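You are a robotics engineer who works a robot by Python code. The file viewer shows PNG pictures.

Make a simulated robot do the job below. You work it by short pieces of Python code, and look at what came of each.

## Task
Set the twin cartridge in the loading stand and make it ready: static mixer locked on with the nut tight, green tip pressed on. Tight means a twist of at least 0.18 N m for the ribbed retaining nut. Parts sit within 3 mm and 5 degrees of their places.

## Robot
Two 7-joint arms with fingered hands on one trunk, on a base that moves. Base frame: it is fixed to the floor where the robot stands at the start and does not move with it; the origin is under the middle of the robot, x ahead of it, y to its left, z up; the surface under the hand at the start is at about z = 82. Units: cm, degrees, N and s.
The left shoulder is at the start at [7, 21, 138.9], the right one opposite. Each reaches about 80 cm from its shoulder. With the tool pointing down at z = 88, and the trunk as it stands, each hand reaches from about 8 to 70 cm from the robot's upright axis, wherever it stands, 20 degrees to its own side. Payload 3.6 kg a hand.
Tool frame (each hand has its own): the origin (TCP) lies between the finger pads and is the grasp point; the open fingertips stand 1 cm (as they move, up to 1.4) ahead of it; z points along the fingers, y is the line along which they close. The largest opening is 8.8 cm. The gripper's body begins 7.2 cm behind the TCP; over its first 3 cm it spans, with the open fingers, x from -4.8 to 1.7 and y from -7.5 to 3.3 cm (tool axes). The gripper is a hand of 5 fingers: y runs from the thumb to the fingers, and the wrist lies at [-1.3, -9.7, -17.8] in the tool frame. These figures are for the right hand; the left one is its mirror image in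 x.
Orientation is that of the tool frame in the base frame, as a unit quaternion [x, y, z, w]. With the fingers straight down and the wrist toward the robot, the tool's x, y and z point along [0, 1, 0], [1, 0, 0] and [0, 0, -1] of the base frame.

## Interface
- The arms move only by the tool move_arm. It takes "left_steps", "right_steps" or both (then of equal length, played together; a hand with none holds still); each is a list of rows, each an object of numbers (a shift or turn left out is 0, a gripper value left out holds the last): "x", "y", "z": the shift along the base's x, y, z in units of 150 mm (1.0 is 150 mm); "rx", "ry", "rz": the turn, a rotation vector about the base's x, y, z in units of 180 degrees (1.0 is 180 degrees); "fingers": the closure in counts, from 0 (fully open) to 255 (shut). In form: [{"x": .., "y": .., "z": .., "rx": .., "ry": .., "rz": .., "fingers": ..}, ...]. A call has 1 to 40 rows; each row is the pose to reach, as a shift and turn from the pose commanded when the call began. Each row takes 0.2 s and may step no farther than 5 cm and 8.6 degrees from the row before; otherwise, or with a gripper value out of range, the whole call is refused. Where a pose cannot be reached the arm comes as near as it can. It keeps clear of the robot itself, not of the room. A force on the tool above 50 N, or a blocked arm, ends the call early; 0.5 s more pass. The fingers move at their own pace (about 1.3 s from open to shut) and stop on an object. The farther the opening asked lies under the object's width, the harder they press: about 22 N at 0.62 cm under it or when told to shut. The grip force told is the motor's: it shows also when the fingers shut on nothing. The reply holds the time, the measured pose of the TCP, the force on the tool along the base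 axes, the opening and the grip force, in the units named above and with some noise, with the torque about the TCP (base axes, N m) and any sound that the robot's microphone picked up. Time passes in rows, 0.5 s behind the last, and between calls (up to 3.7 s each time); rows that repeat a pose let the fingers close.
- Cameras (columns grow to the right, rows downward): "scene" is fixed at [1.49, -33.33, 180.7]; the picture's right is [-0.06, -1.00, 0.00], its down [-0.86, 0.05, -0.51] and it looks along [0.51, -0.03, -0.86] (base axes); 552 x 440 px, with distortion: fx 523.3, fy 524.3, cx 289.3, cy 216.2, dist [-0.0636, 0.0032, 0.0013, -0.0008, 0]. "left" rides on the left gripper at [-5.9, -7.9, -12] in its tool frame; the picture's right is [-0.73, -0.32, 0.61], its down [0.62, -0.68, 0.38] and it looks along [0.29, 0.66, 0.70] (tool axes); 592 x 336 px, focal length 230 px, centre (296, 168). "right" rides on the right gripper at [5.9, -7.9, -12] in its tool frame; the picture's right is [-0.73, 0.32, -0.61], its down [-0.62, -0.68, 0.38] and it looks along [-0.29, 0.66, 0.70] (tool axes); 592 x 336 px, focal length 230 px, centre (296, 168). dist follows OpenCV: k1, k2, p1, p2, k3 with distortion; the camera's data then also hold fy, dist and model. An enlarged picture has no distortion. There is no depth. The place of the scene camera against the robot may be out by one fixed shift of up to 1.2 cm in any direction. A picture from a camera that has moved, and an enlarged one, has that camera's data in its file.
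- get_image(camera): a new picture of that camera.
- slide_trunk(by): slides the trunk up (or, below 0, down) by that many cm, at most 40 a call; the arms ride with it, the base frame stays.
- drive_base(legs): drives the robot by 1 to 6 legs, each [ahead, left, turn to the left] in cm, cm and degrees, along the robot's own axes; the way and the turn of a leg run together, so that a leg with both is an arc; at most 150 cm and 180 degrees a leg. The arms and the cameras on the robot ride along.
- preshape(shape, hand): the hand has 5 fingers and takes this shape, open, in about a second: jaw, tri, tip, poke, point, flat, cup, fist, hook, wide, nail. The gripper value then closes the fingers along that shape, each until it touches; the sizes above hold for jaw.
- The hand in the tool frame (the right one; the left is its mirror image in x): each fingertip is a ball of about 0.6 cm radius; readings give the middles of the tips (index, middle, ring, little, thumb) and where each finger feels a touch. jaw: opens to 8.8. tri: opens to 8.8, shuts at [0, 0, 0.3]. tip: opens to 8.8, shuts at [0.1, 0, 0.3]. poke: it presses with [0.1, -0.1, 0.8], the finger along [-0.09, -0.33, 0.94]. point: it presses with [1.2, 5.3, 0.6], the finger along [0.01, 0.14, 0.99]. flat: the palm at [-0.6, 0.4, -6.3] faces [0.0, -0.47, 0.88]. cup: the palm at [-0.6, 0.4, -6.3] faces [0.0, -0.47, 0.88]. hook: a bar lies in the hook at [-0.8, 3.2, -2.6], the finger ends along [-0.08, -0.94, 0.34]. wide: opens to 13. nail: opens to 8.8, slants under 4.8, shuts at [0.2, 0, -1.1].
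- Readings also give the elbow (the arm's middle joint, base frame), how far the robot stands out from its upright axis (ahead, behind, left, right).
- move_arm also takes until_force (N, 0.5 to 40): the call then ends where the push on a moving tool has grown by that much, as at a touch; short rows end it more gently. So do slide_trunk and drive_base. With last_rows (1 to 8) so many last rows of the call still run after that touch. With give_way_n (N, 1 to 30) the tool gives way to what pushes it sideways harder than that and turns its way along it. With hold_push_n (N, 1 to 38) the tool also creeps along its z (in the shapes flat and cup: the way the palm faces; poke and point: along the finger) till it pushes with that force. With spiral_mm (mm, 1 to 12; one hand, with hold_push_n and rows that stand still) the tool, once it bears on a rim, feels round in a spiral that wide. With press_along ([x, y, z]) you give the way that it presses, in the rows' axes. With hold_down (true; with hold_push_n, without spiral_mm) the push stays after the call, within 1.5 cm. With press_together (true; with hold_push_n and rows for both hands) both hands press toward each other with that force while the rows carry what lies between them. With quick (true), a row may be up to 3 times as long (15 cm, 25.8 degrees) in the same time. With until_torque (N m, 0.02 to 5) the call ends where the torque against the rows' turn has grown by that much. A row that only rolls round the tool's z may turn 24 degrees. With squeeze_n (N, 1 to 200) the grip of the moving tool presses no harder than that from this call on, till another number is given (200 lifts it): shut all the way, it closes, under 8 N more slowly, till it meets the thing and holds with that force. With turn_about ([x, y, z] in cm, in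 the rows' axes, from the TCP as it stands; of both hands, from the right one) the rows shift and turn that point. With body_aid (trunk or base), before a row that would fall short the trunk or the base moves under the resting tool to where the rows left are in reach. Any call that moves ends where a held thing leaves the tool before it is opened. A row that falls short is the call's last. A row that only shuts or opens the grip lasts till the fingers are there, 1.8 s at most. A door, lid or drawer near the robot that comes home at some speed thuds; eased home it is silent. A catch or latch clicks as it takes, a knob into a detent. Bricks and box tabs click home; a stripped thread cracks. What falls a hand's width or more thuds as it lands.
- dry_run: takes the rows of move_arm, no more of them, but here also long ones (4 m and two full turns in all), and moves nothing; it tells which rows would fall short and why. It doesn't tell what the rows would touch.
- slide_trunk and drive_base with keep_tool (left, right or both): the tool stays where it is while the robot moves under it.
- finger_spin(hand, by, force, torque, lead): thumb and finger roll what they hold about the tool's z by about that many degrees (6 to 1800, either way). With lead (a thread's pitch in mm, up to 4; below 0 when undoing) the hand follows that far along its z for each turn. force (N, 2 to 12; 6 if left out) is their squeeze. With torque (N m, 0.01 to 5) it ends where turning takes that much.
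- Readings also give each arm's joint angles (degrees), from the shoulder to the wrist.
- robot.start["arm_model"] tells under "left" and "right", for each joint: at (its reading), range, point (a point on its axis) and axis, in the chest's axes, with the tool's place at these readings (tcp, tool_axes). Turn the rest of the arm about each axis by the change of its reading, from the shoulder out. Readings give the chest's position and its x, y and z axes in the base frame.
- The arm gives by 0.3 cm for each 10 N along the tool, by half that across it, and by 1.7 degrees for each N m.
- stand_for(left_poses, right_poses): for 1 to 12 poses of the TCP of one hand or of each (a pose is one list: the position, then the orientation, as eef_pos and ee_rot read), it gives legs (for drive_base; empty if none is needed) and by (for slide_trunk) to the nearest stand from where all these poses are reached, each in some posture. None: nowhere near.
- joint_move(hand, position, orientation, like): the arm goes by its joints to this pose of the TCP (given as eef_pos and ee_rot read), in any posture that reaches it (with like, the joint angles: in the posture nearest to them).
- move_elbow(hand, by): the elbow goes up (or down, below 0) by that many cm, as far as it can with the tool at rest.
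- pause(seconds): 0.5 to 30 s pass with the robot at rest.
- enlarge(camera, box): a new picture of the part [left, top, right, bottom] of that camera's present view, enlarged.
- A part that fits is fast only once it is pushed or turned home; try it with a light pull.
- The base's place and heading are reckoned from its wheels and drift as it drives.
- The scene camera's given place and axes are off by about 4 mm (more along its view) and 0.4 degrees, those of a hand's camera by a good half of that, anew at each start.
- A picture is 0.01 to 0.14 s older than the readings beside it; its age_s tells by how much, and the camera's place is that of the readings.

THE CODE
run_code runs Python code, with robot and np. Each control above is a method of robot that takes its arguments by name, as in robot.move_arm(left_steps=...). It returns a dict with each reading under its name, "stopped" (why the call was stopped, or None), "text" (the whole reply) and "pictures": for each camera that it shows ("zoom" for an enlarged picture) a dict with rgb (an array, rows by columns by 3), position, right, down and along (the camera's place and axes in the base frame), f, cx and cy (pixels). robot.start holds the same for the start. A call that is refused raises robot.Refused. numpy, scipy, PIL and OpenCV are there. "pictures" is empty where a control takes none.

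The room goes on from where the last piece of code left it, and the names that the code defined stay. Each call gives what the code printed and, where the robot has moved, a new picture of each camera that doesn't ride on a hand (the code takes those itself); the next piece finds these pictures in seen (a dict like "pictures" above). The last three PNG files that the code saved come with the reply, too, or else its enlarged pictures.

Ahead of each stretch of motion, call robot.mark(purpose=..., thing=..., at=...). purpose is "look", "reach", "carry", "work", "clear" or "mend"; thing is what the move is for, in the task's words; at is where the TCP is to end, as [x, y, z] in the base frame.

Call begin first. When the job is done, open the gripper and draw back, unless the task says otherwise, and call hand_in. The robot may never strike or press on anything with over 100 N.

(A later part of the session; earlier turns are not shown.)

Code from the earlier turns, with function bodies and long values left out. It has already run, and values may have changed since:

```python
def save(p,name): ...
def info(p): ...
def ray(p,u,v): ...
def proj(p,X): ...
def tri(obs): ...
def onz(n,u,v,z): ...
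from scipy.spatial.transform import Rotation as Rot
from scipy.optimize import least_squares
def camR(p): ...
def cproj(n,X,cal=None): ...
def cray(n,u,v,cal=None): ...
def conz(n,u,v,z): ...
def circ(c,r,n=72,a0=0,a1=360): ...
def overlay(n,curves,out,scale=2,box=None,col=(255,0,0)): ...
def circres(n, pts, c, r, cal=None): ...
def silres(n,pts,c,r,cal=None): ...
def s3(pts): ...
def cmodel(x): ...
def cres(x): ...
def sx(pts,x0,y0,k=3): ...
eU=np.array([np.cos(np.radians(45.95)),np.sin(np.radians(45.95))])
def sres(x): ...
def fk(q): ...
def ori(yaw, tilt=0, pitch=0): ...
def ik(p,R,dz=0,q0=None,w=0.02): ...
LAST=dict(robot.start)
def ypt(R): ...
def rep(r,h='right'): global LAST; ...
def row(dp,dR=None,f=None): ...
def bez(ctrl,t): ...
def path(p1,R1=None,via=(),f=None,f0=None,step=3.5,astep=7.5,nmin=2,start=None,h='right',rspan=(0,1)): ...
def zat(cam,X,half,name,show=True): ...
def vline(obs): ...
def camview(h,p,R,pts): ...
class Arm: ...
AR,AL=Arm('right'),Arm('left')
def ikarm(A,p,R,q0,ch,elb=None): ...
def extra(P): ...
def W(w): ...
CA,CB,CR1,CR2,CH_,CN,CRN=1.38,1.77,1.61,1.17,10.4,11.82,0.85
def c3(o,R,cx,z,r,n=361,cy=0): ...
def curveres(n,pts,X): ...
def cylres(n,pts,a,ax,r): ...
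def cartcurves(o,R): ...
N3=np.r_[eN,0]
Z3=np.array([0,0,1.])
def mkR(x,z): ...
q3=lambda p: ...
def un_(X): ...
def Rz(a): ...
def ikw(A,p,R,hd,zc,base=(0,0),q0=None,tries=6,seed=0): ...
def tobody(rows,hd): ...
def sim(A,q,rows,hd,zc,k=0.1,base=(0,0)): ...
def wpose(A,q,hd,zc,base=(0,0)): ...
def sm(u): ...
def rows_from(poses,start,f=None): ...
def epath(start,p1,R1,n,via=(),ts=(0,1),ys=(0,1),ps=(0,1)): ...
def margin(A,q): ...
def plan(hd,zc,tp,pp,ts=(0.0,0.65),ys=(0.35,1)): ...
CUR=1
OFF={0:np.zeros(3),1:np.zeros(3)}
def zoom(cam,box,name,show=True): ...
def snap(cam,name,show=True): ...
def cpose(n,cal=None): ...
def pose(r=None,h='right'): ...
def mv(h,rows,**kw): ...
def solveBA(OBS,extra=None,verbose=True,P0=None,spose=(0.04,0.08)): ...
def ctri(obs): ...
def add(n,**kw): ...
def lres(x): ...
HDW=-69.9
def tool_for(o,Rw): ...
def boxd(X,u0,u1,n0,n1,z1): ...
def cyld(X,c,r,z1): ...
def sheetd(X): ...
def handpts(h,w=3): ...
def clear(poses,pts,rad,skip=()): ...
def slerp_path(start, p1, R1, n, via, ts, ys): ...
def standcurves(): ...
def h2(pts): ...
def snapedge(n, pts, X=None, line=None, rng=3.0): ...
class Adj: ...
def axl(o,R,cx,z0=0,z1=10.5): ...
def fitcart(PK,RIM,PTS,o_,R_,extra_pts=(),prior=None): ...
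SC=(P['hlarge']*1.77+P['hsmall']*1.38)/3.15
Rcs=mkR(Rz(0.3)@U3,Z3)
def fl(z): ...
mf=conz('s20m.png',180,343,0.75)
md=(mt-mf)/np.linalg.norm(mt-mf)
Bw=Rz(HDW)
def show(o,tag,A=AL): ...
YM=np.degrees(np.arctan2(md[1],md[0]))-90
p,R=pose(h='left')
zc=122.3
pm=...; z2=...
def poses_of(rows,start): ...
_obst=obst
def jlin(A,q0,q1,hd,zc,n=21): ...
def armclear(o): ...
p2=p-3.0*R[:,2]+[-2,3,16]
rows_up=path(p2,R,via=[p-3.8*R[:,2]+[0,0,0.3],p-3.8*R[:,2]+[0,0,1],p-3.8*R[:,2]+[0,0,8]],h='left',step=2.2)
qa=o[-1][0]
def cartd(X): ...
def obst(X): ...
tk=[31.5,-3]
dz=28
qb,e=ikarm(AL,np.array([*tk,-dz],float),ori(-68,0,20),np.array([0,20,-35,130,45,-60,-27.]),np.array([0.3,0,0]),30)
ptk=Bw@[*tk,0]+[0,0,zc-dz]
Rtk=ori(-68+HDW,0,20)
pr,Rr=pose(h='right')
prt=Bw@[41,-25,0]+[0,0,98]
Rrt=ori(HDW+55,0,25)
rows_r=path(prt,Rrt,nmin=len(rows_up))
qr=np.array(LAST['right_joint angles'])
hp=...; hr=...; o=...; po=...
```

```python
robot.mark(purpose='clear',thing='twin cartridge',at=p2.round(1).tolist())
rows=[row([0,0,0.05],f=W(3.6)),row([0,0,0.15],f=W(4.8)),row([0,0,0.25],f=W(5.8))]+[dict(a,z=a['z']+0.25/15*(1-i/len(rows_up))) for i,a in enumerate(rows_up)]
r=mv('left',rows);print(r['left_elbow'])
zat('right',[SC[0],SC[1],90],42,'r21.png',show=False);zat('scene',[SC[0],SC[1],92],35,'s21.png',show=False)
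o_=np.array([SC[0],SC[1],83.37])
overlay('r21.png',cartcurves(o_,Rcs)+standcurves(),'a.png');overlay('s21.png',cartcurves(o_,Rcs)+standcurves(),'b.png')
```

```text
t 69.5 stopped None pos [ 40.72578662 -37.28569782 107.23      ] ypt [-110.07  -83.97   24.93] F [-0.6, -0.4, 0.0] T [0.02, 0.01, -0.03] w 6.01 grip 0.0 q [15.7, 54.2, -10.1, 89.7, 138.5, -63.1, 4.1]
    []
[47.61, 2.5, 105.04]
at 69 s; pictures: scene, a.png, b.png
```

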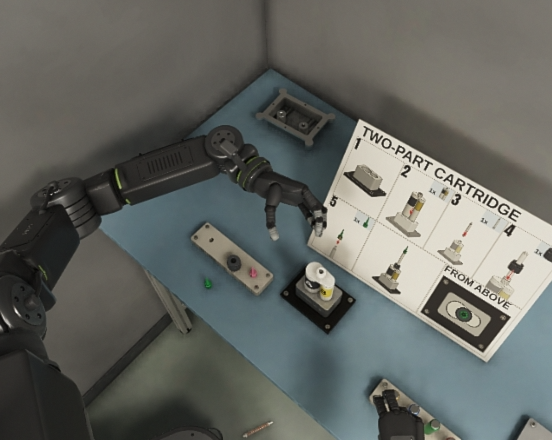

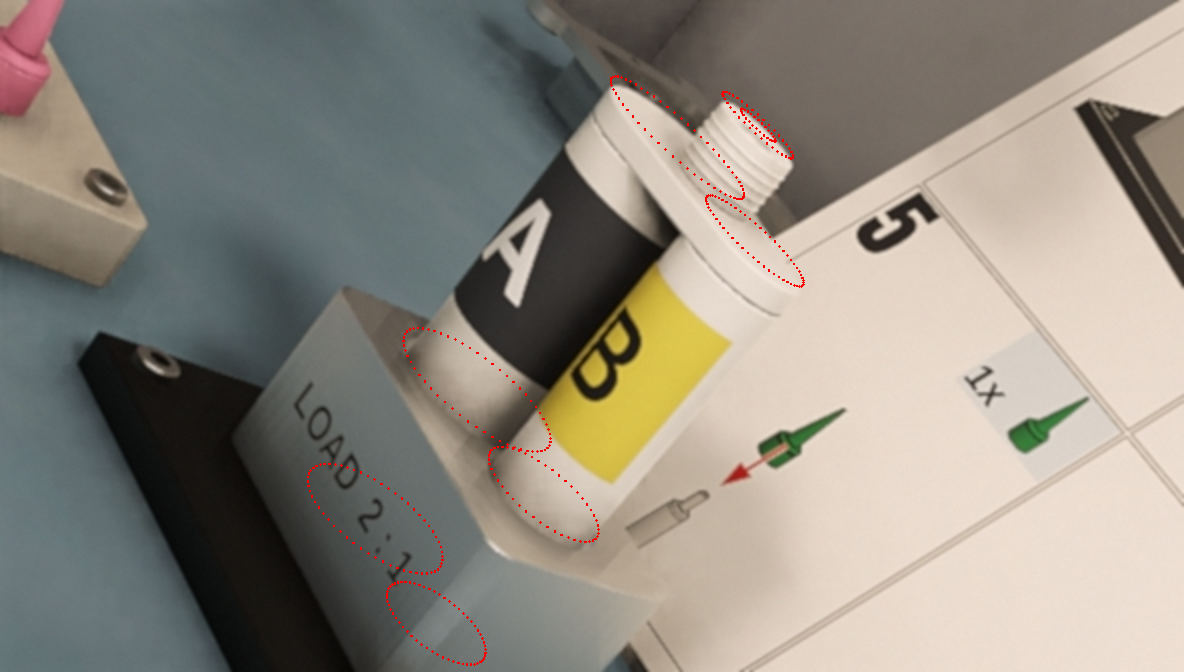

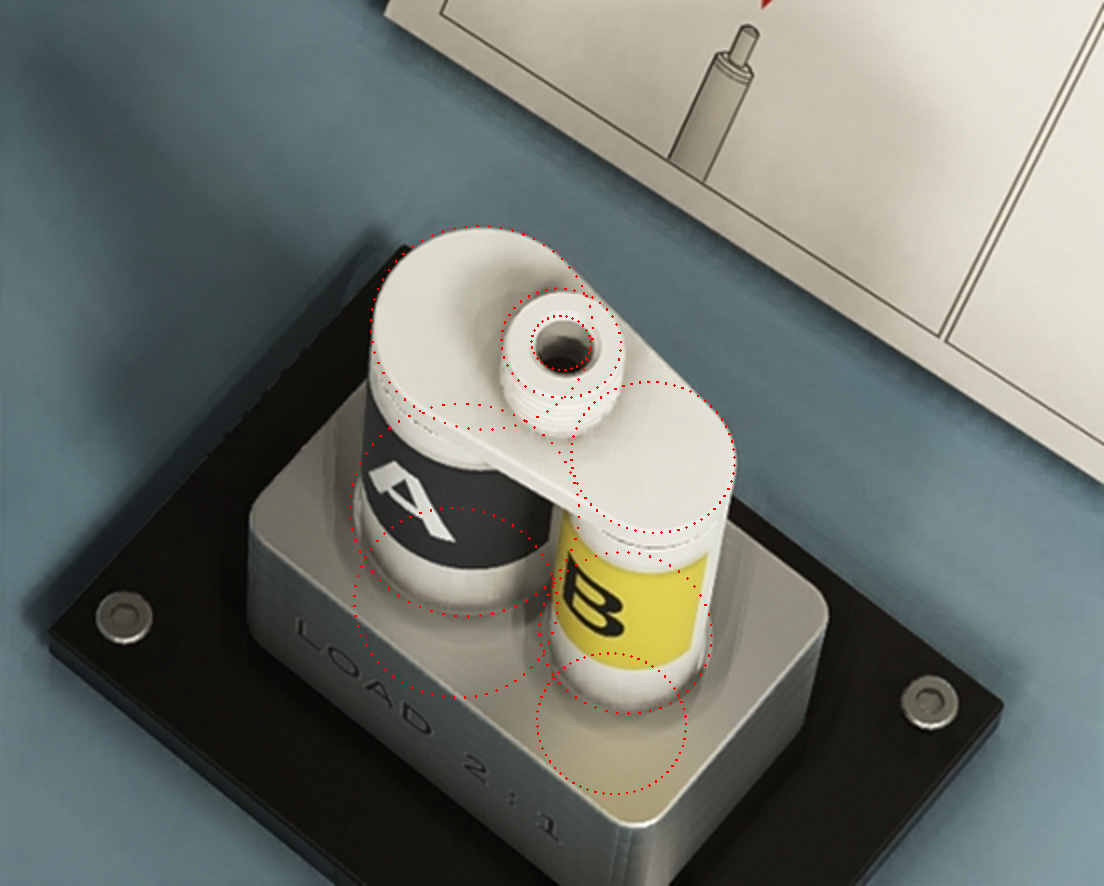

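```python
def jm(h,p,R,like):
    f=OFF[CUR];B=Rz(-f[2])
    r=robot.joint_move(hand=h,position=(B@(np.array(p)-[f[0],f[1],0])).tolist(),orientation=Rot.from_matrix(B@R).as_quat().tolist(),like=[float(x) for x in like])
    rep(r,h);print('   ',r[h+'_elbow'],[l for l in r['text'].split('\n') if ':' not in l or 'stands' in l]);return r
qa=np.array(LAST['left_joint angles']);o,po=jlin(AL,qa,qb,HDW,zc);hp,hr=handpts('left',6);cl=clear(po,hp,hr);print({k:v for k,v in cl.items() if v[0]<7},armclear(o))
assert min(v[0] for v in cl.values())>1.8
robot.mark(purpose='mend',thing='static mixer on the floor',at=ptk.round(1).tolist())
prt=Bw@[40,-24,0]+[0,0,zc-22];Rrt=ori(HDW+45,0,25)
r=jm('right',prt,Rrt,[-16,42,22,133,80,-62,-28])
if r['stopped'] is None: r=jm('left',ptk,Rtk,qb)
snap('left','l22.png');snap('right','r22.png')
```

```text
{'cart': (2.7, 4, 23)} {}
t 73.9 stopped None pos [ -8.88036308 -45.73589972 100.27      ] ypt [-24.89   0.38  24.88] F [-0.8, -0.7, 0.2] T [0.0, 0.01, 0.02] w 4.46 grip 0.0 q [-17.4, 42.7, 21.4, 133.9, 80.6, -60.9, -27.4]
    [-38.65, -17.93, 100.52] ['stands out: [55.4, 26.7, 52.8, 50.0]']
t 76.9 stopped None pos [  7.93769654 -30.63528813  94.17      ] ypt [-137.9    -0.23   19.95] F [0.1, 0.2, 0.4] T [-0.01, -0.02, -0.02] w 6.01 grip 0.1 q [13.6, 33.4, -49.2, 139.2, 36.1, -59.9, 0.4]
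    [39.08, -1.27, 96.89] ['stands out: [43.8, 26.7, 43.5, 50.1]']
at 77 s; pictures: scene, l22.png, r22.png
```

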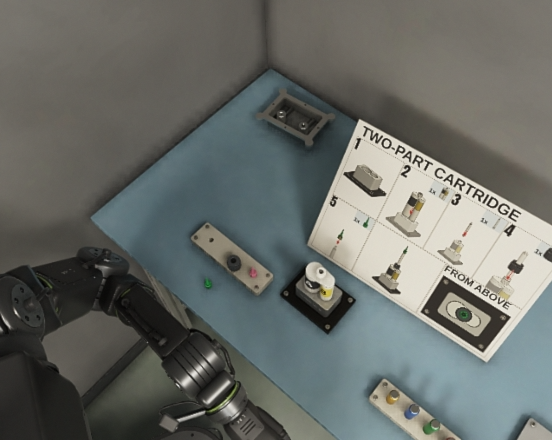

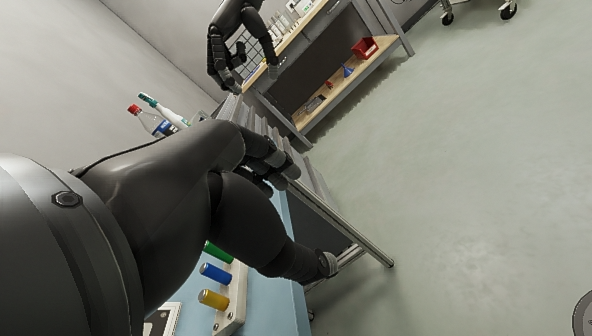

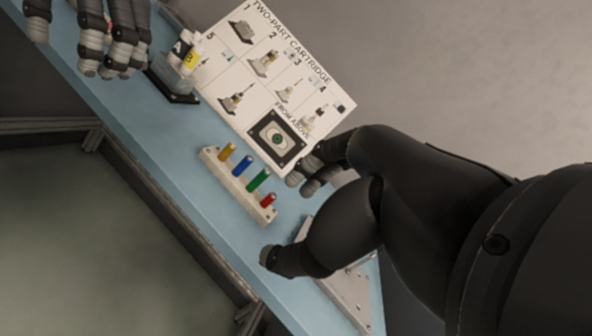

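```python
r=rep(robot.move_elbow(hand='left',by=-3),'left');print(r['left_elbow'],np.array(r['left_elbow'])@N3)
if np.array(r['left_elbow'])@N3<27:
    robot.mark(purpose='mend',thing='static mixer on the floor',at=[8,-30.6,54])
    r=rep(robot.slide_trunk(by=-40),'left');print([l for l in r['text'].split('\n') if ':' not in l or 'stands' in l or 'chest p' in l])
snap('left','l23.png');snap('right','r23.png')
```

```text
t 78.0 stopped None pos [  7.97711939 -30.67585707  94.18      ] ypt [-137.91   -0.28   19.85] F [0.5, 0.1, -1.1] T [0.01, -0.02, -0.02] w 6.01 grip 0.1 q [4.5, 25.2, -39.5, 139.2, 37.5, -67.0, -10.4]
[34.49, 0.94, 93.74] 24.135543603385305
t 83.5 stopped None pos [  8.05868706 -30.56701445  54.35      ] ypt [-138.     -0.21   19.94] F [-0.4, 0.5, -0.6] T [-0.03, 0.0, -0.02] w 6.01 grip 0.1 q [4.2, 25.2, -39.5, 138.9, 37.3, -66.7, -10.7]
['stands out: [43.7, 26.7, 39.7, 49.8]', 'chest position: [0.04, -0.11, 82.59]']
at 83 s; pictures: scene, l23.png, r23.png
```

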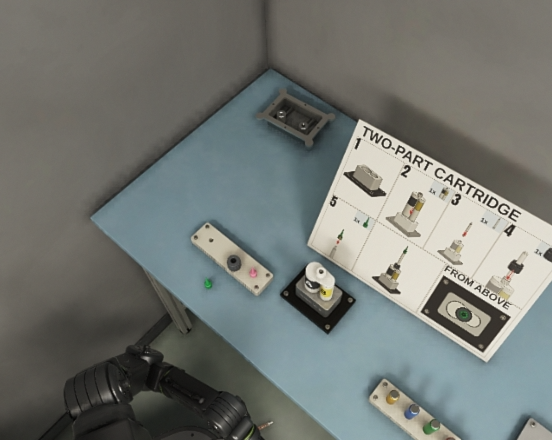

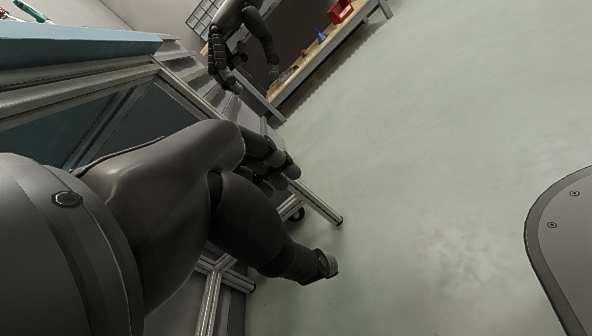

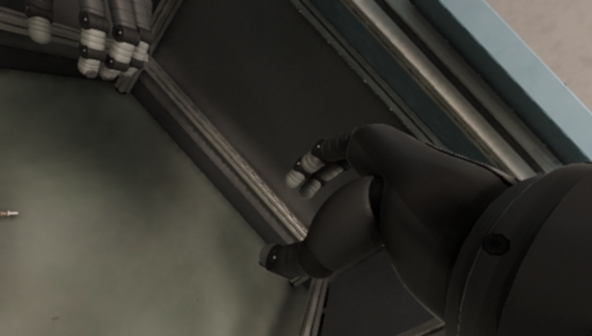

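```python
for z in (10,15,20,25,30): print(z,[np.linalg.norm(conz('l23.png',u,v,z)[:2]).round(1) for u,v in [(590,165),(545,190),(524,230),(560,320)]])
print('screw',ctri([('l23.png',575,193),('l22.png',587,318)]))
def based(X): return cyld(X,np.zeros(2),27,25)
ql=LAST['left_joint angles']
for z2 in (58,62):
    st=wpose(AL,ql,HDW,z2);pm=mf+3.2*md
    rows=path(pm+[0,0,5],ori(YM),via=[pm+[0,0,26]],start=st);o=sim(AL,ql,rows,HDW,z2);show(o,'above %d'%z2);hp,hr=handpts('left',4)
    print('   base clearance',min((based(hp@R.T+p)-hr).min() for p,R in poses_of(rows,st)),[un_(x[1][3]).round().tolist() for x in o[::3]])
    rows=path(pm,ori(YM),start=wpose(AL,o[-1][0],HDW,z2),step=1);o=sim(AL,o[-1][0],rows,HDW,z2);show(o,'  pick')
```

```text
10 [np.float64(33.6), np.float64(33.5), np.float64(31.1), np.float64(24.1)]
15 [np.float64(30.5), np.float64(30.9), np.float64(29.2), np.float64(23.6)]
20 [np.float64(27.6), np.float64(28.5), np.float64(27.5), np.float64(23.2)]
25 [np.float64(24.9), np.float64(26.2), np.float64(25.9), np.float64(22.8)]
30 [np.float64(22.6), np.float64(24.2), np.float64(24.6), np.float64(22.5)]
screw [ -5.18051502 -21.08222645  35.63245991]
above 58 min margin 4 maxstep 7.0 q [  7.  48. -50. 100.  74. -47. -65.] elbow u,n,z [ 36. -28.  36.] max elbow u 40.19 wrist [ 12. -16.  23.]
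   base clearance 4.062122358255195 [[28.0, -31.0, 30.0], [35.0, -28.0, 35.0], [40.0, -27.0, 40.0], [39.0, -27.0, 39.0], [36.0, -28.0, 36.0]]
  pick min margin 35 maxstep 2.0 q [  8.  43. -52.  88.  77. -43. -75.] elbow u,n,z [ 34. -28.  34.] max elbow u 35.97 wrist [ 12. -16.  18.]
above 62 min margin 5 maxstep 8.0 q [  7.  44. -51.  90.  76. -44. -73.] elbow u,n,z [ 34. -28.  39.] max elbow u 39.47 wrist [ 12. -16.  23.]
   base clearance 4.514020746189277 [[28.0, -31.0, 34.0], [35.0, -29.0, 39.0], [39.0, -28.0, 43.0], [38.0, -28.0, 42.0], [35.0, -28.0, 39.0]]
  pick min margin 37 maxstep 3.0 q [  8.  37. -52.  77.  81. -42. -84.] elbow u,n,z [ 31. -29.  37.] max elbow u 34.19 wrist [ 12. -16.  18.]
at 83 s; pictures: none, as the robot has not moved
```

```python
pm=mf+3.1*md
robot.mark(purpose='mend',thing='static mixer on the floor',at=pm.round(1).tolist())
r=rep(robot.slide_trunk(by=-20),'left');print([l for l in r['text'].split('\n') if ':' not in l or 'chest p' in l])
if r['stopped'] is None:
    r=rep(robot.preshape(shape='tri',hand='left'),'left')
    rows=path(pm+[0,0,5],ori(YM),via=[pm+[0,0,26]],h='left',f=W(2.6),f0=0)
    d=mv('left',rows,dry=True);print(d['text'])
    if 'every row' in d['text']:
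        r=mv('left',rows);print(r['left_elbow'],r['left_fingertips'])
snap('left','l24.png');zat('left',pm+md,55,'l24m.png');zat('right',pm+md,28,'r24m.png')
```

```text
t 86.4 stopped None pos [  7.96127603 -30.38560031  34.27      ] ypt [-137.9    -0.23   19.95] F [-0.4, 0.3, -0.3] T [-0.01, 0.0, 0.02] w 6.01 grip 0.1 q [4.5, 25.1, -39.5, 139.3, 37.3, -67.1, -10.3]
['chest position: [0.02, -0.07, 62.35]']
t 87.3 stopped None pos [  7.99012686 -30.46602188  34.26      ] ypt [-137.9    -0.23   19.95] F [0.2, 0.5, 0.0] T [-0.04, 0.02, 0.02] w 8.68 grip 0.1 q [4.4, 25.2, -39.5, 139.2, 37.2, -67.0, -10.4]
every row is in reach
left fingertips at the last pose, as now bent (base frame): [[21.8, -24.6, 5.3], [22.1, -26.0, 5.4], [27.7, -25.1, 10.0], [28.3, -25.9, 10.4], [31.0, -21.5, 5.6]]
t 91.3 stopped None pos [ 26.10641171 -23.87488214   5.67      ] ypt [-157.82    0.19    0.29] F [0.1, -0.5, -0.2] T [0.03, 0.01, 0.0] w 2.59 grip 0.1 q [2.5, 40.5, -43.3, 89.9, 73.5, -48.3, -75.8]
    []
[40.27, 4.37, 37.79] [[-0.66, 1.89, 0.35], [0.7, 1.93, 0.33], [2.11, -0.69, -4.67], [3.1, -0.7, -5.27], [-0.09, -2.02, 0.31]]
at 91 s; pictures: scene, l24.png, l24m.png, r24m.png
```

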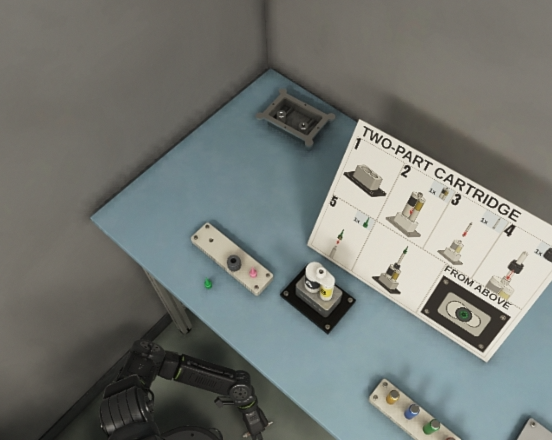

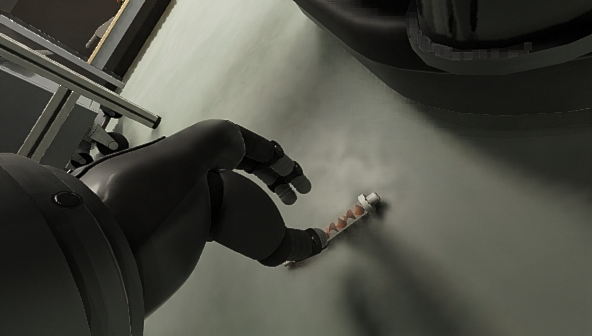

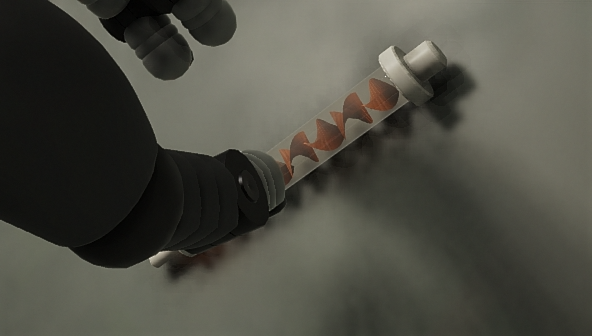

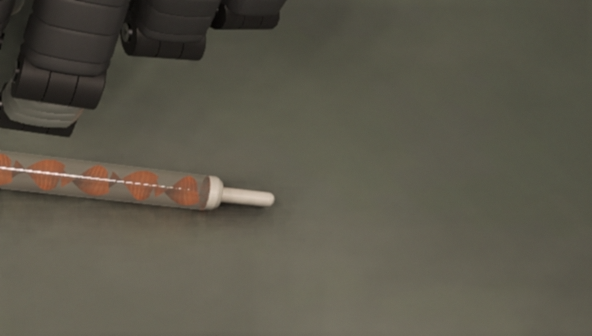

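```python
zoom('scene',[235,410,280,440],'s24m.png',show=False)
zat('left',mf,28,'l24f.png')
MX=dict(sp=-0.75,rs=0.37,ft=0.33,rf=0.78,te=8.05,rt=0.55,top=9.55,ro=0.25)
def mixcurves(o,ax,M=MX):
    R=mkR(np.cross(ax,[0.3,0.5,0.81]),ax)
    return [c3(o,R,0,z,r,36) for z,r in ((M['sp'],M['rs']),(0,M['rf']),(M['ft'],M['rf']),(M['te'],M['rt']),(M['top'],M['ro']))]
o0=mf-0.17*md
overlay('l24m.png',mixcurves(o0,md),'a.png');overlay('r24m.png',mixcurves(o0,md),'b.png')
```

```text
at 91 s; pictures: l24f.png, a.png, b.png
```

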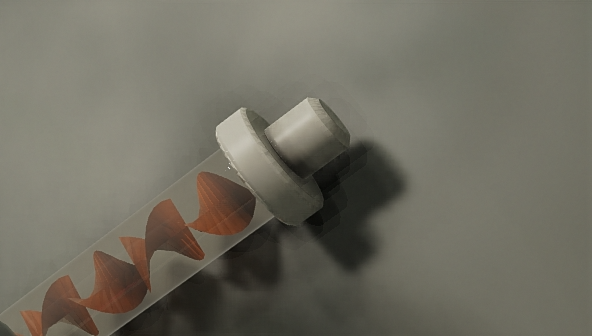

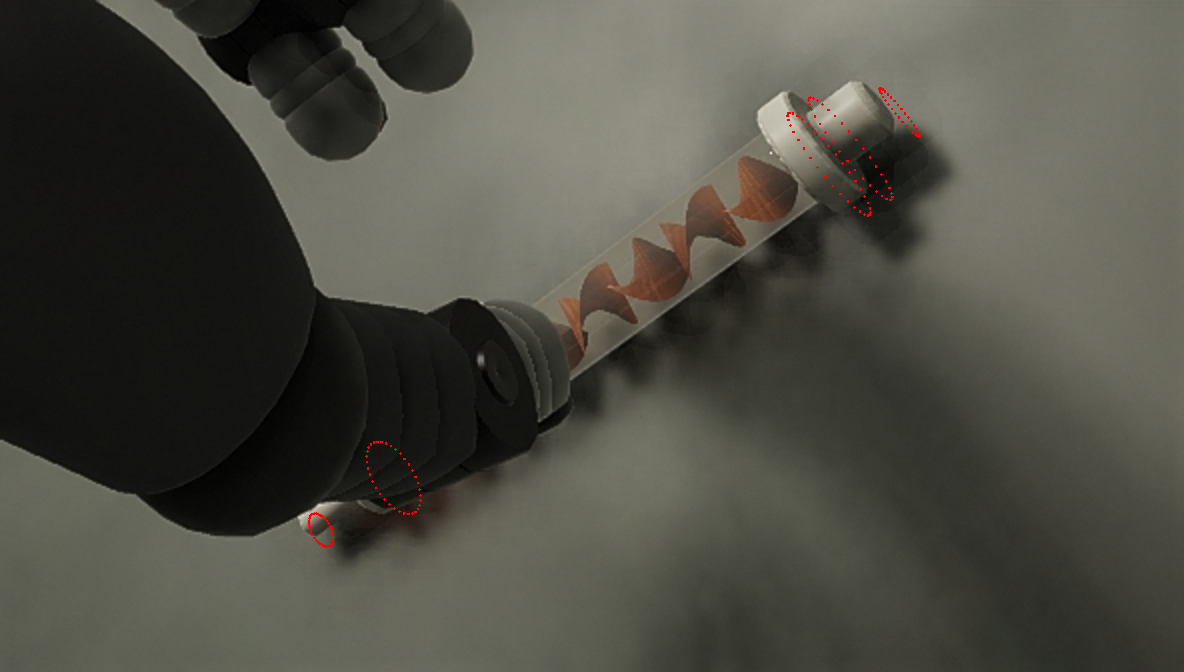

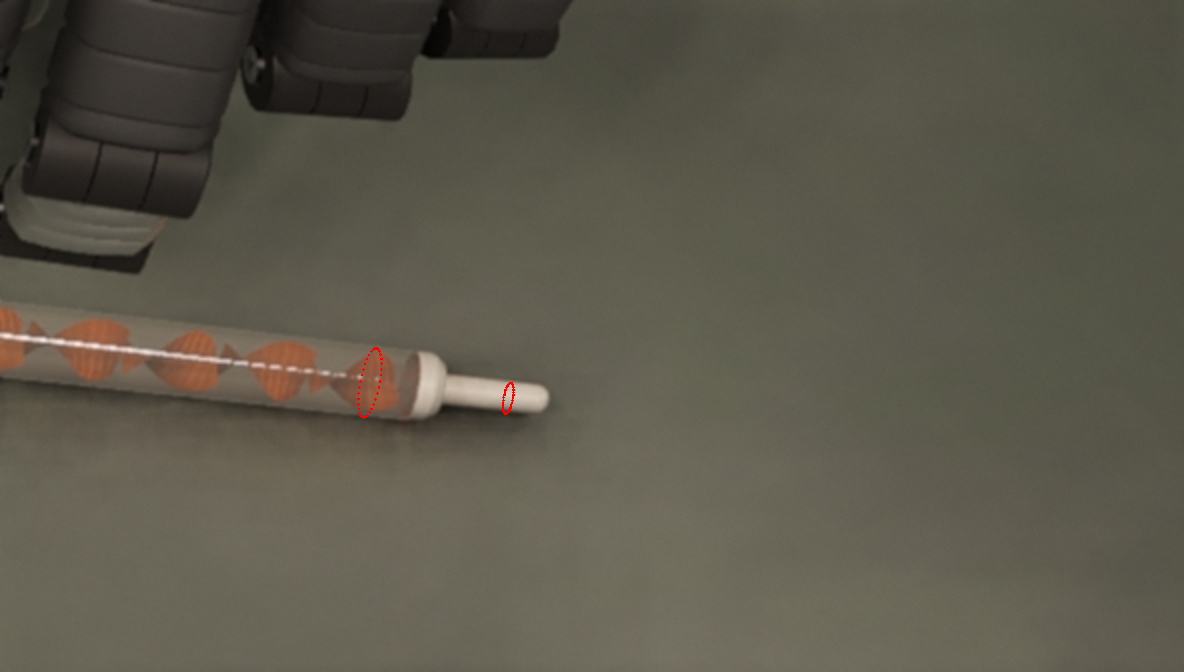

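```python
def mres(x):
    o=np.array([x[0],x[1],0]);a=np.radians(x[2]);sp,rs,ft,rf,rt,top=x[3:9];o[2]=rf+x[9]
    ax=np.array([np.cos(a),np.sin(a),-(rf-rt)/8.1]);ax/=np.linalg.norm(ax);R=mkR(np.cross(ax,Z3),ax);n='l24f.png'
    return np.concatenate([cylres(n,[(218,151),(100,240),(5,311),(273,219),(200,272),(120,330)],o,ax,rt),cylres(n,[(230,117),(311,215)],o,ax,rf),cylres(n,[(287,111),(330,161)],o,ax,rs),
        curveres(n,[(217,137),(235,170),(265,205),(288,224)],c3(o,R,0,ft-0.03,rf)),curveres(n,[(246,120),(268,157),(303,195)],c3(o,R,0,0.03,rf)),
        cproj(n,o+sp*ax)-[334,119],cproj('l24m.png',o+top*ax)-[155,262],(cproj('r24m.png',o+top*ax)-[272,200])/5,[(top-9.55)/0.1,x[9]/0.08]])
s=least_squares(mres,[25,-21.1,-67.7,-0.7,0.37,0.33,0.78,0.55,9.55,0],loss='soft_l1');print(np.round(s.x,2),np.round(s.fun,1))
x=s.x;MX.update(sp=x[3],rs=x[4],ft=x[5],rf=x[6],rt=x[7],top=x[8]);mo=np.array([x[0],x[1],x[6]+x[9]]);md=np.array([np.cos(np.radians(x[2])),np.sin(np.radians(x[2])),-(x[6]-x[7])/8.1])
overlay('l24m.png',mixcurves(mo,md),'a.png')
```

```text
[ 2.474e+01 -2.116e+01 -6.730e+01 -1.000e+00  4.000e-01  2.800e-01
  7.900e-01  5.500e-01  9.360e+00 -3.000e-02] [-0.7 -0.4  0.4  0.3  0.3  0.1  0.2 -0.1  0.9 -0.9 -0.4  0.7  0.1 -0.4
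  4.6 -6.  -0.1 -0.4 -0.6 -0.5  0.3 -1.8  0.9 -1.9 -0.4]
at 91 s; pictures: a.png
```

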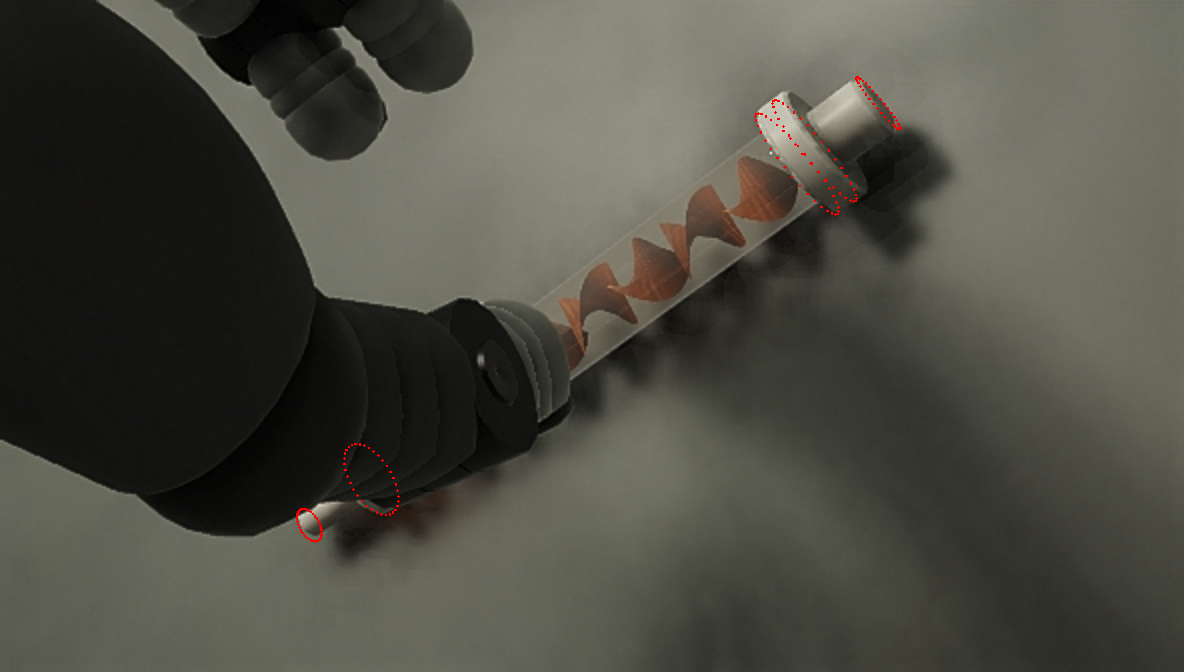

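```python
mo=mo-0.13*md;MX.update(sp=-0.85,ft=0.41,top=9.5,te=8.05,rs=0.39)
YM=-67.3-90;pm=mo+3.1*md;p,R=pose(h='left')
Rm=ori(YM,-1.0,0);print(Rm[:,0],md)
dR=Rm@R.T;rv=Rot.from_matrix(dR).as_rotvec();dxy=(pm-p)*[1,1,0]
zs=[5.2,4.5,3.7,2.9,2.2,1.7,1.4,1.2,1.05,0.9,0.75,0.6]
rows=[row(dxy*min(1,i/3)+[0,0,z-p[2]],rv*min(1,i/3),W(2.6-0.4*min(1,i/4))) for i,z in enumerate(zs,1)]
r=mv('left',rows,until_force=2.5);print(r['left_fingertips'])
zat('left',pm,55,'l25m.png');zat('right',pm,28,'r25m.png')
```

```text
[ 0.38584727 -0.92239758 -0.01745241] [ 0.38590147 -0.92254    -0.02942161]
t 94.7 stopped stopped in row 12 (left hand): the force on the tool changed by as much as was asked; the commanded pose now lies on the row's line, as far along as the tool got pos [ 25.91413902 -24.03214375   0.84      ] ypt [-157.4    -1.17   -0.33] F [-0.9, -0.3, -0.4] T [-0.02, -0.02, -0.03] w 2.04 grip 7.4 q [4.7, 33.9, -44.6, 76.5, 76.0, -47.0, -84.0]
    ['left_touch: [[-0.7, 0.85, 0.25], [0.7, 0.79, 0.16], -, -, [-0.13, -0.27, 0.13]]']
[[-0.71, 1.31, 0.17], [0.73, 1.27, 0.28], [2.06, -0.64, -4.94], [3.0, -0.66, -5.41], [-0.1, -0.95, 0.01]]
at 95 s; pictures: scene, l25m.png, r25m.png
```

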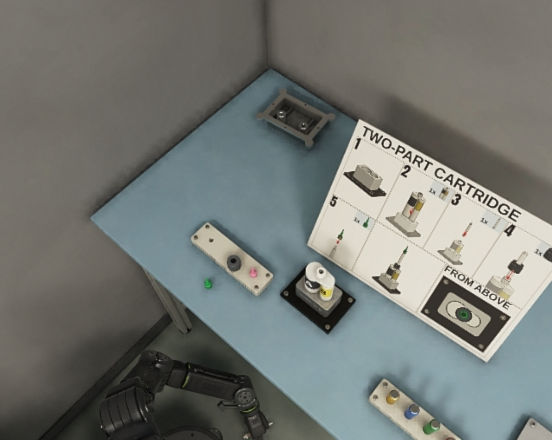

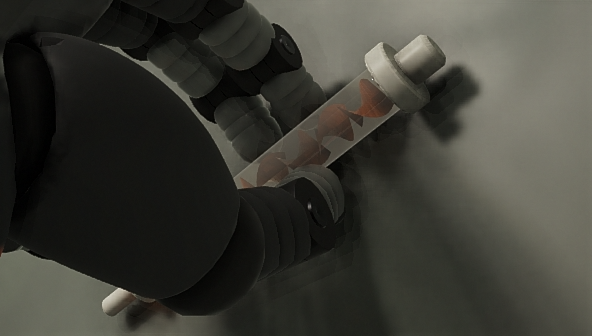

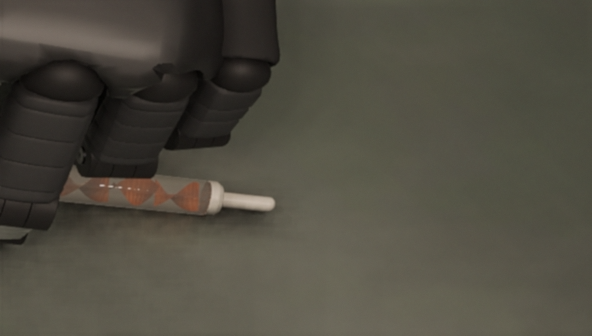

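```python
r=mv('left',[row([0,0,0],f=255),row([0,0,0],f=255),row([0,0,0])],squeeze_n=6);print(r['left_fingertips'])
zoom('left',[250,160,400,290],'l26a.png')
if r.get('left_touch') and r['left_finger_force']>3:
    r=mv('left',[row([0,0,z]) for z in (0.2,0.6,1.1,1.5)]);print(r['left_fingertips'])
zoom('left',[250,160,400,290],'l26b.png');zat('right',pm,28,'r26m.png')
```

```text
t 96.0 stopped None pos [ 25.90385353 -24.05199844   0.88      ] ypt [-157.4    -1.17   -0.33] F [0.9, -0.4, 0.4] T [-0.01, 0.01, 0.03] w 1.5 grip 5.5 q [4.7, 33.9, -44.6, 76.5, 76.0, -47.0, -83.9]
    ['left_mean force: [-0.12, -0.19, 0.56]', 'left_touch: [[-0.68, 0.71, 0.21], [0.69, 0.69, 0.2], -, -, [-0.1, -0.36, 0.07]]']
[[-0.74, 1.05, 0.26], [0.72, 1.15, 0.15], [2.09, -0.47, -5.52], [3.12, -0.5, -5.87], [-0.08, -0.94, 0.12]]
t 97.4 stopped None pos [ 25.85443171 -24.01128623   2.55      ] ypt [-157.4    -1.17   -0.33] F [0.3, -0.2, -1.3] T [0.04, 0.0, 0.03] w 1.38 grip 5.4 q [4.2, 35.9, -44.4, 81.0, 74.7, -47.7, -80.3]
    ['left_touch: [[-0.72, 0.71, 0.18], [0.78, 0.73, 0.2], -, -, [-0.13, -0.38, 0.21]]']
[[-0.74, 1.05, 0.26], [0.75, 1.21, 0.17], [2.09, -0.47, -5.52], [3.12, -0.5, -5.87], [-0.08, -0.94, 0.12]]
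at 97 s; pictures: scene, l26a.png, l26b.png, r26m.png
```

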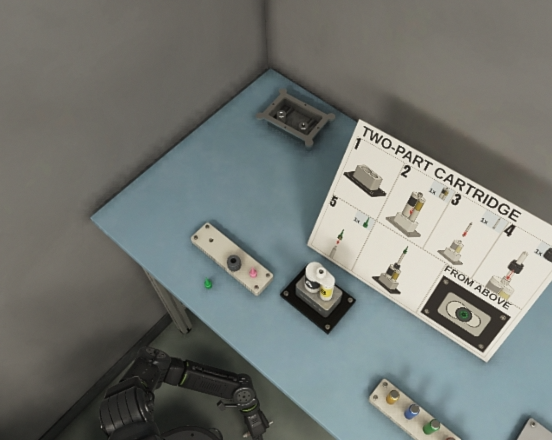

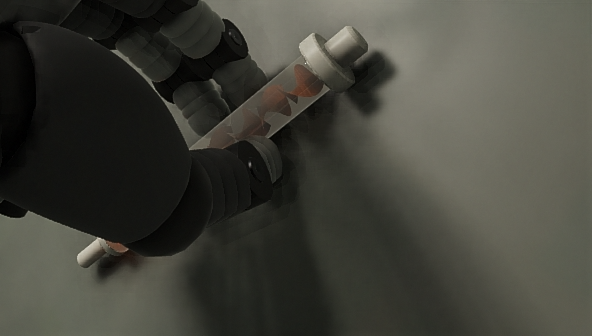

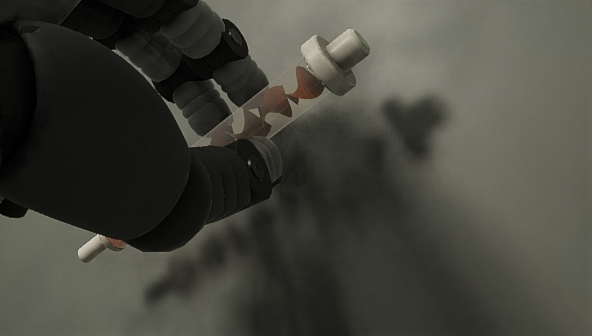

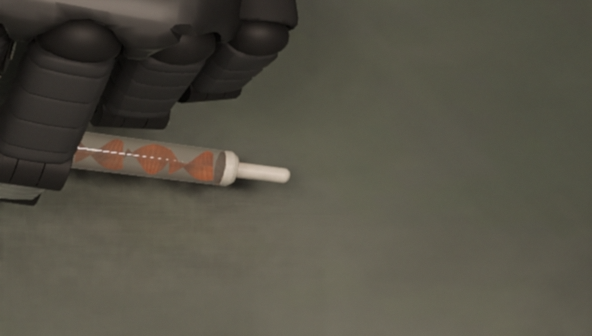

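```python
zc=LAST['chest position'][2];ql=LAST['left_joint angles'];p,R=pose(h='left')
res_=[]
for tk,yr,dz,pt,tl in (([31.5,-3],-68,28,20,0),([30,-4],-68,30,20,0),([28,0],-68,32,20,0),([29,-6],-60,30,20,15),([27,-3],-55,32,20,20)):
    ptk=Bw@[*tk,0]+[0,0,zc-dz];Rtk=ori(yr+HDW,tl,pt)
    rows=path(ptk,Rtk,via=[p+[0,0,24]],h='left',step=2.5,astep=5);o=sim(AL,ql,rows,HDW,zc);show(o,'tuck %s'%tk);hp,hr=handpts('left',1.2);qt=o[-1][0]
    hp=np.vstack([hp,[[6.4,0,0],[-4,0,0]]]);hr=np.r_[hr,0.6,0.6]
    print('   n max',((hp@Rtk.T+ptk)@N3+hr).max().round(1),'elbow n',(o[-1][1][3]@N3).round(1),'base',min((based(hp@R_.T+p_)-hr).min() for p_,R_ in poses_of(rows,(p,R))).round(1))
    for z3 in (128,136):
      for yi in (-110,-125,-140):
        pi_=np.array([SC[0],SC[1],101.5]);st=wpose(AL,qt,HDW,z3);rows=path(pi_,ori(yi,89),via=[[22,-46,108],pi_+[-3,0,6]],start=st,step=2,astep=5);o=sim(AL,qt,rows,HDW,z3);show(o,'    ins %d %d'%(z3,yi))
```

```text
tuck [31.5, -3] min margin 5 maxstep 5.0 q [ 12.  32. -47. 139.  36. -61.  -2.] elbow u,n,z [ 29. -28.  36.] max elbow u 38.96 wrist [  2. -27.  48.]
   n max 34.9 elbow n 28.6 base 1.2
    ins 128 -110 min margin -4 maxstep 7.0 q [ 12.  35. -48. 115. -54. -66.  -6.] elbow u,n,z [ 30. -27. 103.] max elbow u 30.63 wrist [  2. -20. 103.]
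    ins 128 -125 min margin 4 maxstep 7.0 q [ 20.  51. -59. 119. -51. -57.   8.] elbow u,n,z [ 35. -24. 108.] max elbow u 35.31 wrist [  7. -19. 103.]
    ins 128 -140 min margin 5 maxstep 9.0 q [  3.  51. -37. 118. -56. -28.   9.] elbow u,n,z [ 38. -28. 108.] max elbow u 38.41 wrist [ 11. -17. 103.]
    ins 136 -110 min margin 5 maxstep 6.0 q [  8.  30. -48. 101. -67. -59.   7.] elbow u,n,z [ 29. -30. 109.] max elbow u 29.75 wrist [  2. -20. 103.]
    ins 136 -125 min margin 5 maxstep 8.0 q [  7.  40. -50. 104. -69. -46.  17.] elbow u,n,z [ 33. -29. 112.] max elbow u 33.81 wrist [  7. -19. 103.]
    ins 136 -140 min margin 5 maxstep 9.0 q [-12.  16.  -7. 103. -72.   7.  -3.] elbow u,n,z [ 28. -41. 107.] max elbow u 35.9 wrist [ 11. -17. 103.]
tuck [30, -4] min margin 6 maxstep 6.0 q [  6.  29. -48. 138.  31. -60.  -5.] elbow u,n,z [ 29. -31.  35.] max elbow u 38.88 wrist [  1. -29.  46.]
   n max 33.1 elbow n 25.7 base 0.6
    ins 128 -110 min margin -5 maxstep 6.0 q [  8.  32. -43. 115. -55. -62.  -9.] elbow u,n,z [ 29. -29. 102.] max elbow u 30.07 wrist [  2. -20. 103.]
    ins 128 -125 min margin 4 maxstep 7.0 q [ 15.  49. -54. 119. -52. -54.   5.] elbow u,n,z [ 35. -25. 107.] max elbow u 35.26 wrist [  7. -19. 103.]
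    ins 128 -140 min margin 5 maxstep 8.0 q [ -0.  49. -32. 118. -54. -25.   4.] elbow u,n,z [ 38. -29. 106.] max elbow u 38.19 wrist [ 11. -17. 103.]
    ins 136 -110 min margin 6 maxstep 6.0 q [  6.  28. -44. 101. -68. -57.   6.] elbow u,n,z [ 28. -31. 108.] max elbow u 29.3 wrist [  2. -20. 103.]
    ins 136 -125 min margin 6 maxstep 8.0 q [  4.  38. -45. 104. -70. -43.  15.] elbow u,n,z [ 33. -30. 111.] max elbow u 33.52 wrist [  7. -19. 103.]
    ins 136 -140 min margin 6 maxstep 8.0 q [-12.  18.  -8. 103. -64.   5. -10.] elbow u,n,z [ 29. -40. 107.] max elbow u 35.53 wrist [ 11. -17. 103.]
tuck [28, 0] min margin 3 maxstep 6.0 q [ -5.  36. -41. 141.  36. -54. -13.] elbow u,n,z [ 34. -34.  36.] max elbow u 39.87 wrist [  6. -29.  44.]
   n max 33.0 elbow n 22.7 base -0.0
    ins 128 -110 min margin -3 maxstep 6.0 q [  3.  26. -35. 115. -57. -56. -14.] elbow u,n,z [ 28. -32. 100.] max elbow u 33.75 wrist [  2. -20. 103.]
    ins 128 -125 min margin 1 maxstep 7.0 q [  6.  43. -42. 119. -52. -47.  -2.] elbow u,n,z [ 34. -28. 105.] max elbow u 34.69 wrist [  7. -19. 103.]
    ins 128 -140 min margin 2 maxstep 7.0 q [ -6.  40. -22. 118. -42. -17. -14.] elbow u,n,z [ 36. -33. 104.] max elbow u 37.19 wrist [ 11. -17. 103.]
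    ins 136 -110 min margin 3 maxstep 7.0 q [  2.  24. -38. 101. -71. -52.   4.] elbow u,n,z [ 27. -33. 107.] max elbow u 33.76 wrist [  2. -20. 103.]
    ins 136 -125 min margin 3 maxstep 9.0 q [ -4.  29. -30. 104. -74. -31.   9.] elbow u,n,z [ 31. -35. 108.] max elbow u 33.76 wrist [  7. -19. 103.]
    ins 136 -140 min margin 3 maxstep 7.0 q [-12.  20. -10. 103. -44.   3. -28.] elbow u,n,z [ 29. -39. 107.] max elbow u 34.6 wrist [ 11. -17. 103.]
tuck [29, -6] min margin 1 maxstep 7.0 q [ -9.  16. -51. 140.  -1. -64. -14.] elbow u,n,z [ 26. -41.  32.] max elbow u 39.33 wrist [ -0. -37.  45.]
   n max 30.2 elbow n 15.6 base -0.1
    ins 128 -110 min margin 3 maxstep 4.0 q [ -6.  10. -19. 115. -59. -39. -27.] elbow u,n,z [ 23. -39.  97.] max elbow u 25.59 wrist [  2. -20. 103.]
    ins 128 -125 min margin 3 maxstep 4.0 q [ -7.  24. -20. 119. -45. -29. -27.] elbow u,n,z [ 30. -37. 100.] max elbow u 30.53 wrist [  7. -19. 103.]
    ins 128 -140 min margin 3 maxstep 5.0 q [ -8.  36. -18. 118. -32. -15. -27.] elbow u,n,z [ 35. -34. 103.] max elbow u 35.91 wrist [ 11. -17. 103.]
    ins 136 -110 min margin 4 maxstep 6.0 q [ -4.  16. -27. 101. -77. -42.  -0.] elbow u,n,z [ 25. -38. 106.] max elbow u 25.61 wrist [  2. -20. 103.]
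    ins 136 -125 min margin 4 maxstep 7.0 q [-10.  19. -19. 104. -77. -20.   2.] elbow u,n,z [ 28. -39. 107.] max elbow u 30.34 wrist [  7. -19. 103.]
    ins 136 -140 min margin 4 maxstep 6.0 q [-12.  20. -10. 103. -46.   4. -26.] elbow u,n,z [ 29. -39. 107.] max elbow u 33.75 wrist [ 11. -17. 103.]
tuck [27, -3] min margin 0 maxstep 8.0 q [-25.  16. -47. 142. -12. -54. -20.] elbow u,n,z [ 29. -48.  34.] max elbow u 40.03 wrist [  3. -40.  43.]
   n max 29.5 elbow n 8.6 base -0.7
    ins 128 -110 min margin 1 maxstep 4.0 q [ -6.  10. -20. 115. -59. -40. -27.] elbow u,n,z [ 23. -39.  98.] max elbow u 29.4 wrist [  2. -20. 103.]
    ins 128 -125 min margin 1 maxstep 4.0 q [ -9.  20. -16. 119. -41. -26. -34.] elbow u,n,z [ 28. -38.  99.] max elbow u 29.42 wrist [  7. -19. 103.]
    ins 128 -140 min margin 1 maxstep 5.0 q [ -9.  34. -16. 118. -24. -13. -37.] elbow u,n,z [ 34. -35. 102.] max elbow u 34.88 wrist [ 11. -17. 103.]
    ins 136 -110 min margin 2 maxstep 6.0 q [ -5.  14. -25. 101. -78. -39.  -1.] elbow u,n,z [ 24. -38. 106.] max elbow u 29.41 wrist [  2. -20. 103.]
    ins 136 -125 min margin 2 maxstep 7.0 q [-12.   9. -10. 104. -75. -10.  -7.] elbow u,n,z [ 24. -42. 106.] max elbow u 29.43 wrist [  7. -19. 103.]
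    ins 136 -140 min margin 2 maxstep 5.0 q [-12.  21. -11. 103. -40.   3. -31.] elbow u,n,z [ 30. -39. 107.] max elbow u 32.88 wrist [ 11. -17. 103.]
at 97 s; pictures: none, as the robot has not moved
```

```python
tk,yr,dz,pt,tl=[30.5,-5],-64,28,20,6
ptk=Bw@[*tk,0]+[0,0,zc-dz];Rtk=ori(yr+HDW,tl,pt)
rows=path(ptk,Rtk,via=[p+[0,0,14],p+[-1,-3,30],ptk+[6,0,0]],h='left',step=2.5,astep=5);o=sim(AL,ql,rows,HDW,zc);show(o,'tuck')
nm=((hp@Rtk.T+ptk)@N3+hr).max();bc=min((based(hp@R_.T+p_)-hr).min() for p_,R_ in poses_of(rows,(p,R)));print(nm,o[-1][1][3]@N3,bc,len(rows))
d=mv('left',rows,dry=True);print(d['text'])
if 'every row' in d['text'] and bc>2.5 and nm<35 and max(un_(x[1][3])[0] for x in o)<42:
    robot.mark(purpose='carry',thing='static mixer',at=[38.75,-41.5,98.5])
    r=mv('left',rows);print(r['left_elbow'],np.array(r['left_elbow'])@N3,r['left_fingertips'])
    zoom('left',[250,160,400,290],'l27.png')
```

```text
tuck min margin 2 maxstep 6.0 q [ 10.  27. -54. 141.  18. -65.   3.] elbow u,n,z [ 26. -30.  34.] max elbow u 39.56 wrist [  0. -32.  48.]
32.232963113020986 26.59307064400989 2.8512439755048944 24
every row is in reach
left fingertips at the last pose, as now bent (base frame): [[4.9, -30.5, 34.2], [5.8, -31.4, 34.5], [8.8, -29.5, 39.4], [9.7, -30.0, 39.9], [6.7, -29.5, 33.8]]
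t 102.6 stopped None pos [  5.89249129 -30.28595235  34.17      ] ypt [-133.99    5.87   20.03] F [-0.3, -0.2, -0.8] T [0.02, 0.01, 0.02] w 1.02 grip 6.7 q [1.6, 20.6, -46.3, 141.4, 19.8, -68.4, -7.9]
    ['left_touch: [[-0.75, 0.67, 0.34], [0.78, 0.68, 0.36], -, -, [0.01, -0.36, 0.17]]']
[31.33, 1.55, 32.8] 21.440221936131397 [[-0.74, 1.05, 0.26], [0.79, 1.05, 0.3], [2.09, -0.47, -5.52], [3.12, -0.5, -5.87], [0.08, -0.79, 0.13]]
at 103 s; pictures: scene, l27.png
```

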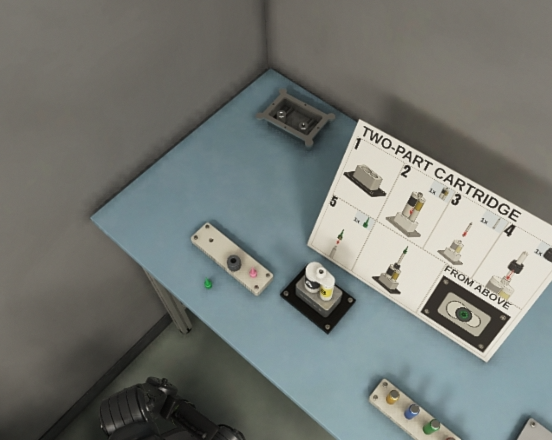

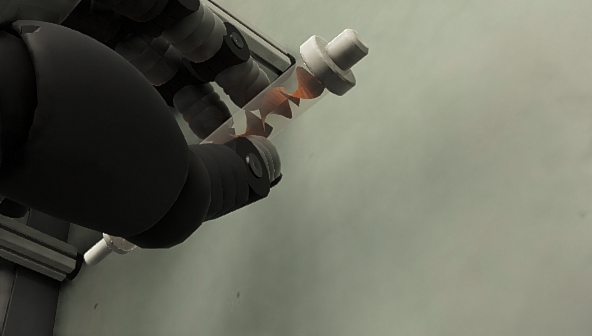

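```python
r=rep(robot.slide_trunk(by=40),'left');print(r['left_fingertips'],r.get('left_touch'),[l for l in r['text'].split('\n') if ':' not in l])
zoom('left',[250,160,400,290],'l28a.png')
if r['stopped'] is None and r.get('left_touch') and 0.8<r['left_gripper_width']<1.3:
    r=rep(robot.slide_trunk(by=33),'left');print(r['left_fingertips'],r.get('left_touch'),r['chest position'],[l for l in r['text'].split('\n') if ':' not in l])
    zoom('left',[250,160,400,290],'l28b.png');snap('right','r28.png')
```

```text
t 108.0 stopped None pos [  5.74236342 -30.2938024   74.11      ] ypt [-133.99    5.87   20.03] F [0.2, 0.4, -0.6] T [-0.01, -0.01, -0.03] w 0.95 grip 5.8 q [1.0, 20.1, -45.7, 141.5, 20.0, -68.9, -8.7]
[[-0.69, 1.1, 0.42], [0.79, 1.05, 0.3], [2.09, -0.47, -5.52], [3.12, -0.5, -5.87], [-0.1, -0.87, 0.13]] [[-0.71, 0.67, 0.37], [0.82, 0.72, 0.37], None, None, [-0.13, -0.4, 0.27]] []
t 112.6 stopped None pos [  5.79006611 -30.45450229 107.15      ] ypt [-133.99    5.87   20.03] F [-0.4, 1.0, -0.8] T [0.01, 0.02, -0.02] w 0.91 grip 6.1 q [1.3, 19.9, -45.7, 141.6, 20.0, -69.2, -8.6]
[[-0.65, 1.02, 0.44], [0.79, 1.05, 0.3], [2.09, -0.47, -5.52], [3.12, -0.5, -5.87], [-0.09, -0.89, 0.18]] [[-0.64, 0.78, 0.41], [0.8, 0.67, 0.42], None, None, [-0.09, -0.41, 0.22]] [-0.1, -0.2, 134.88] []
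at 113 s; pictures: scene, l28a.png, l28b.png, r28.png
```

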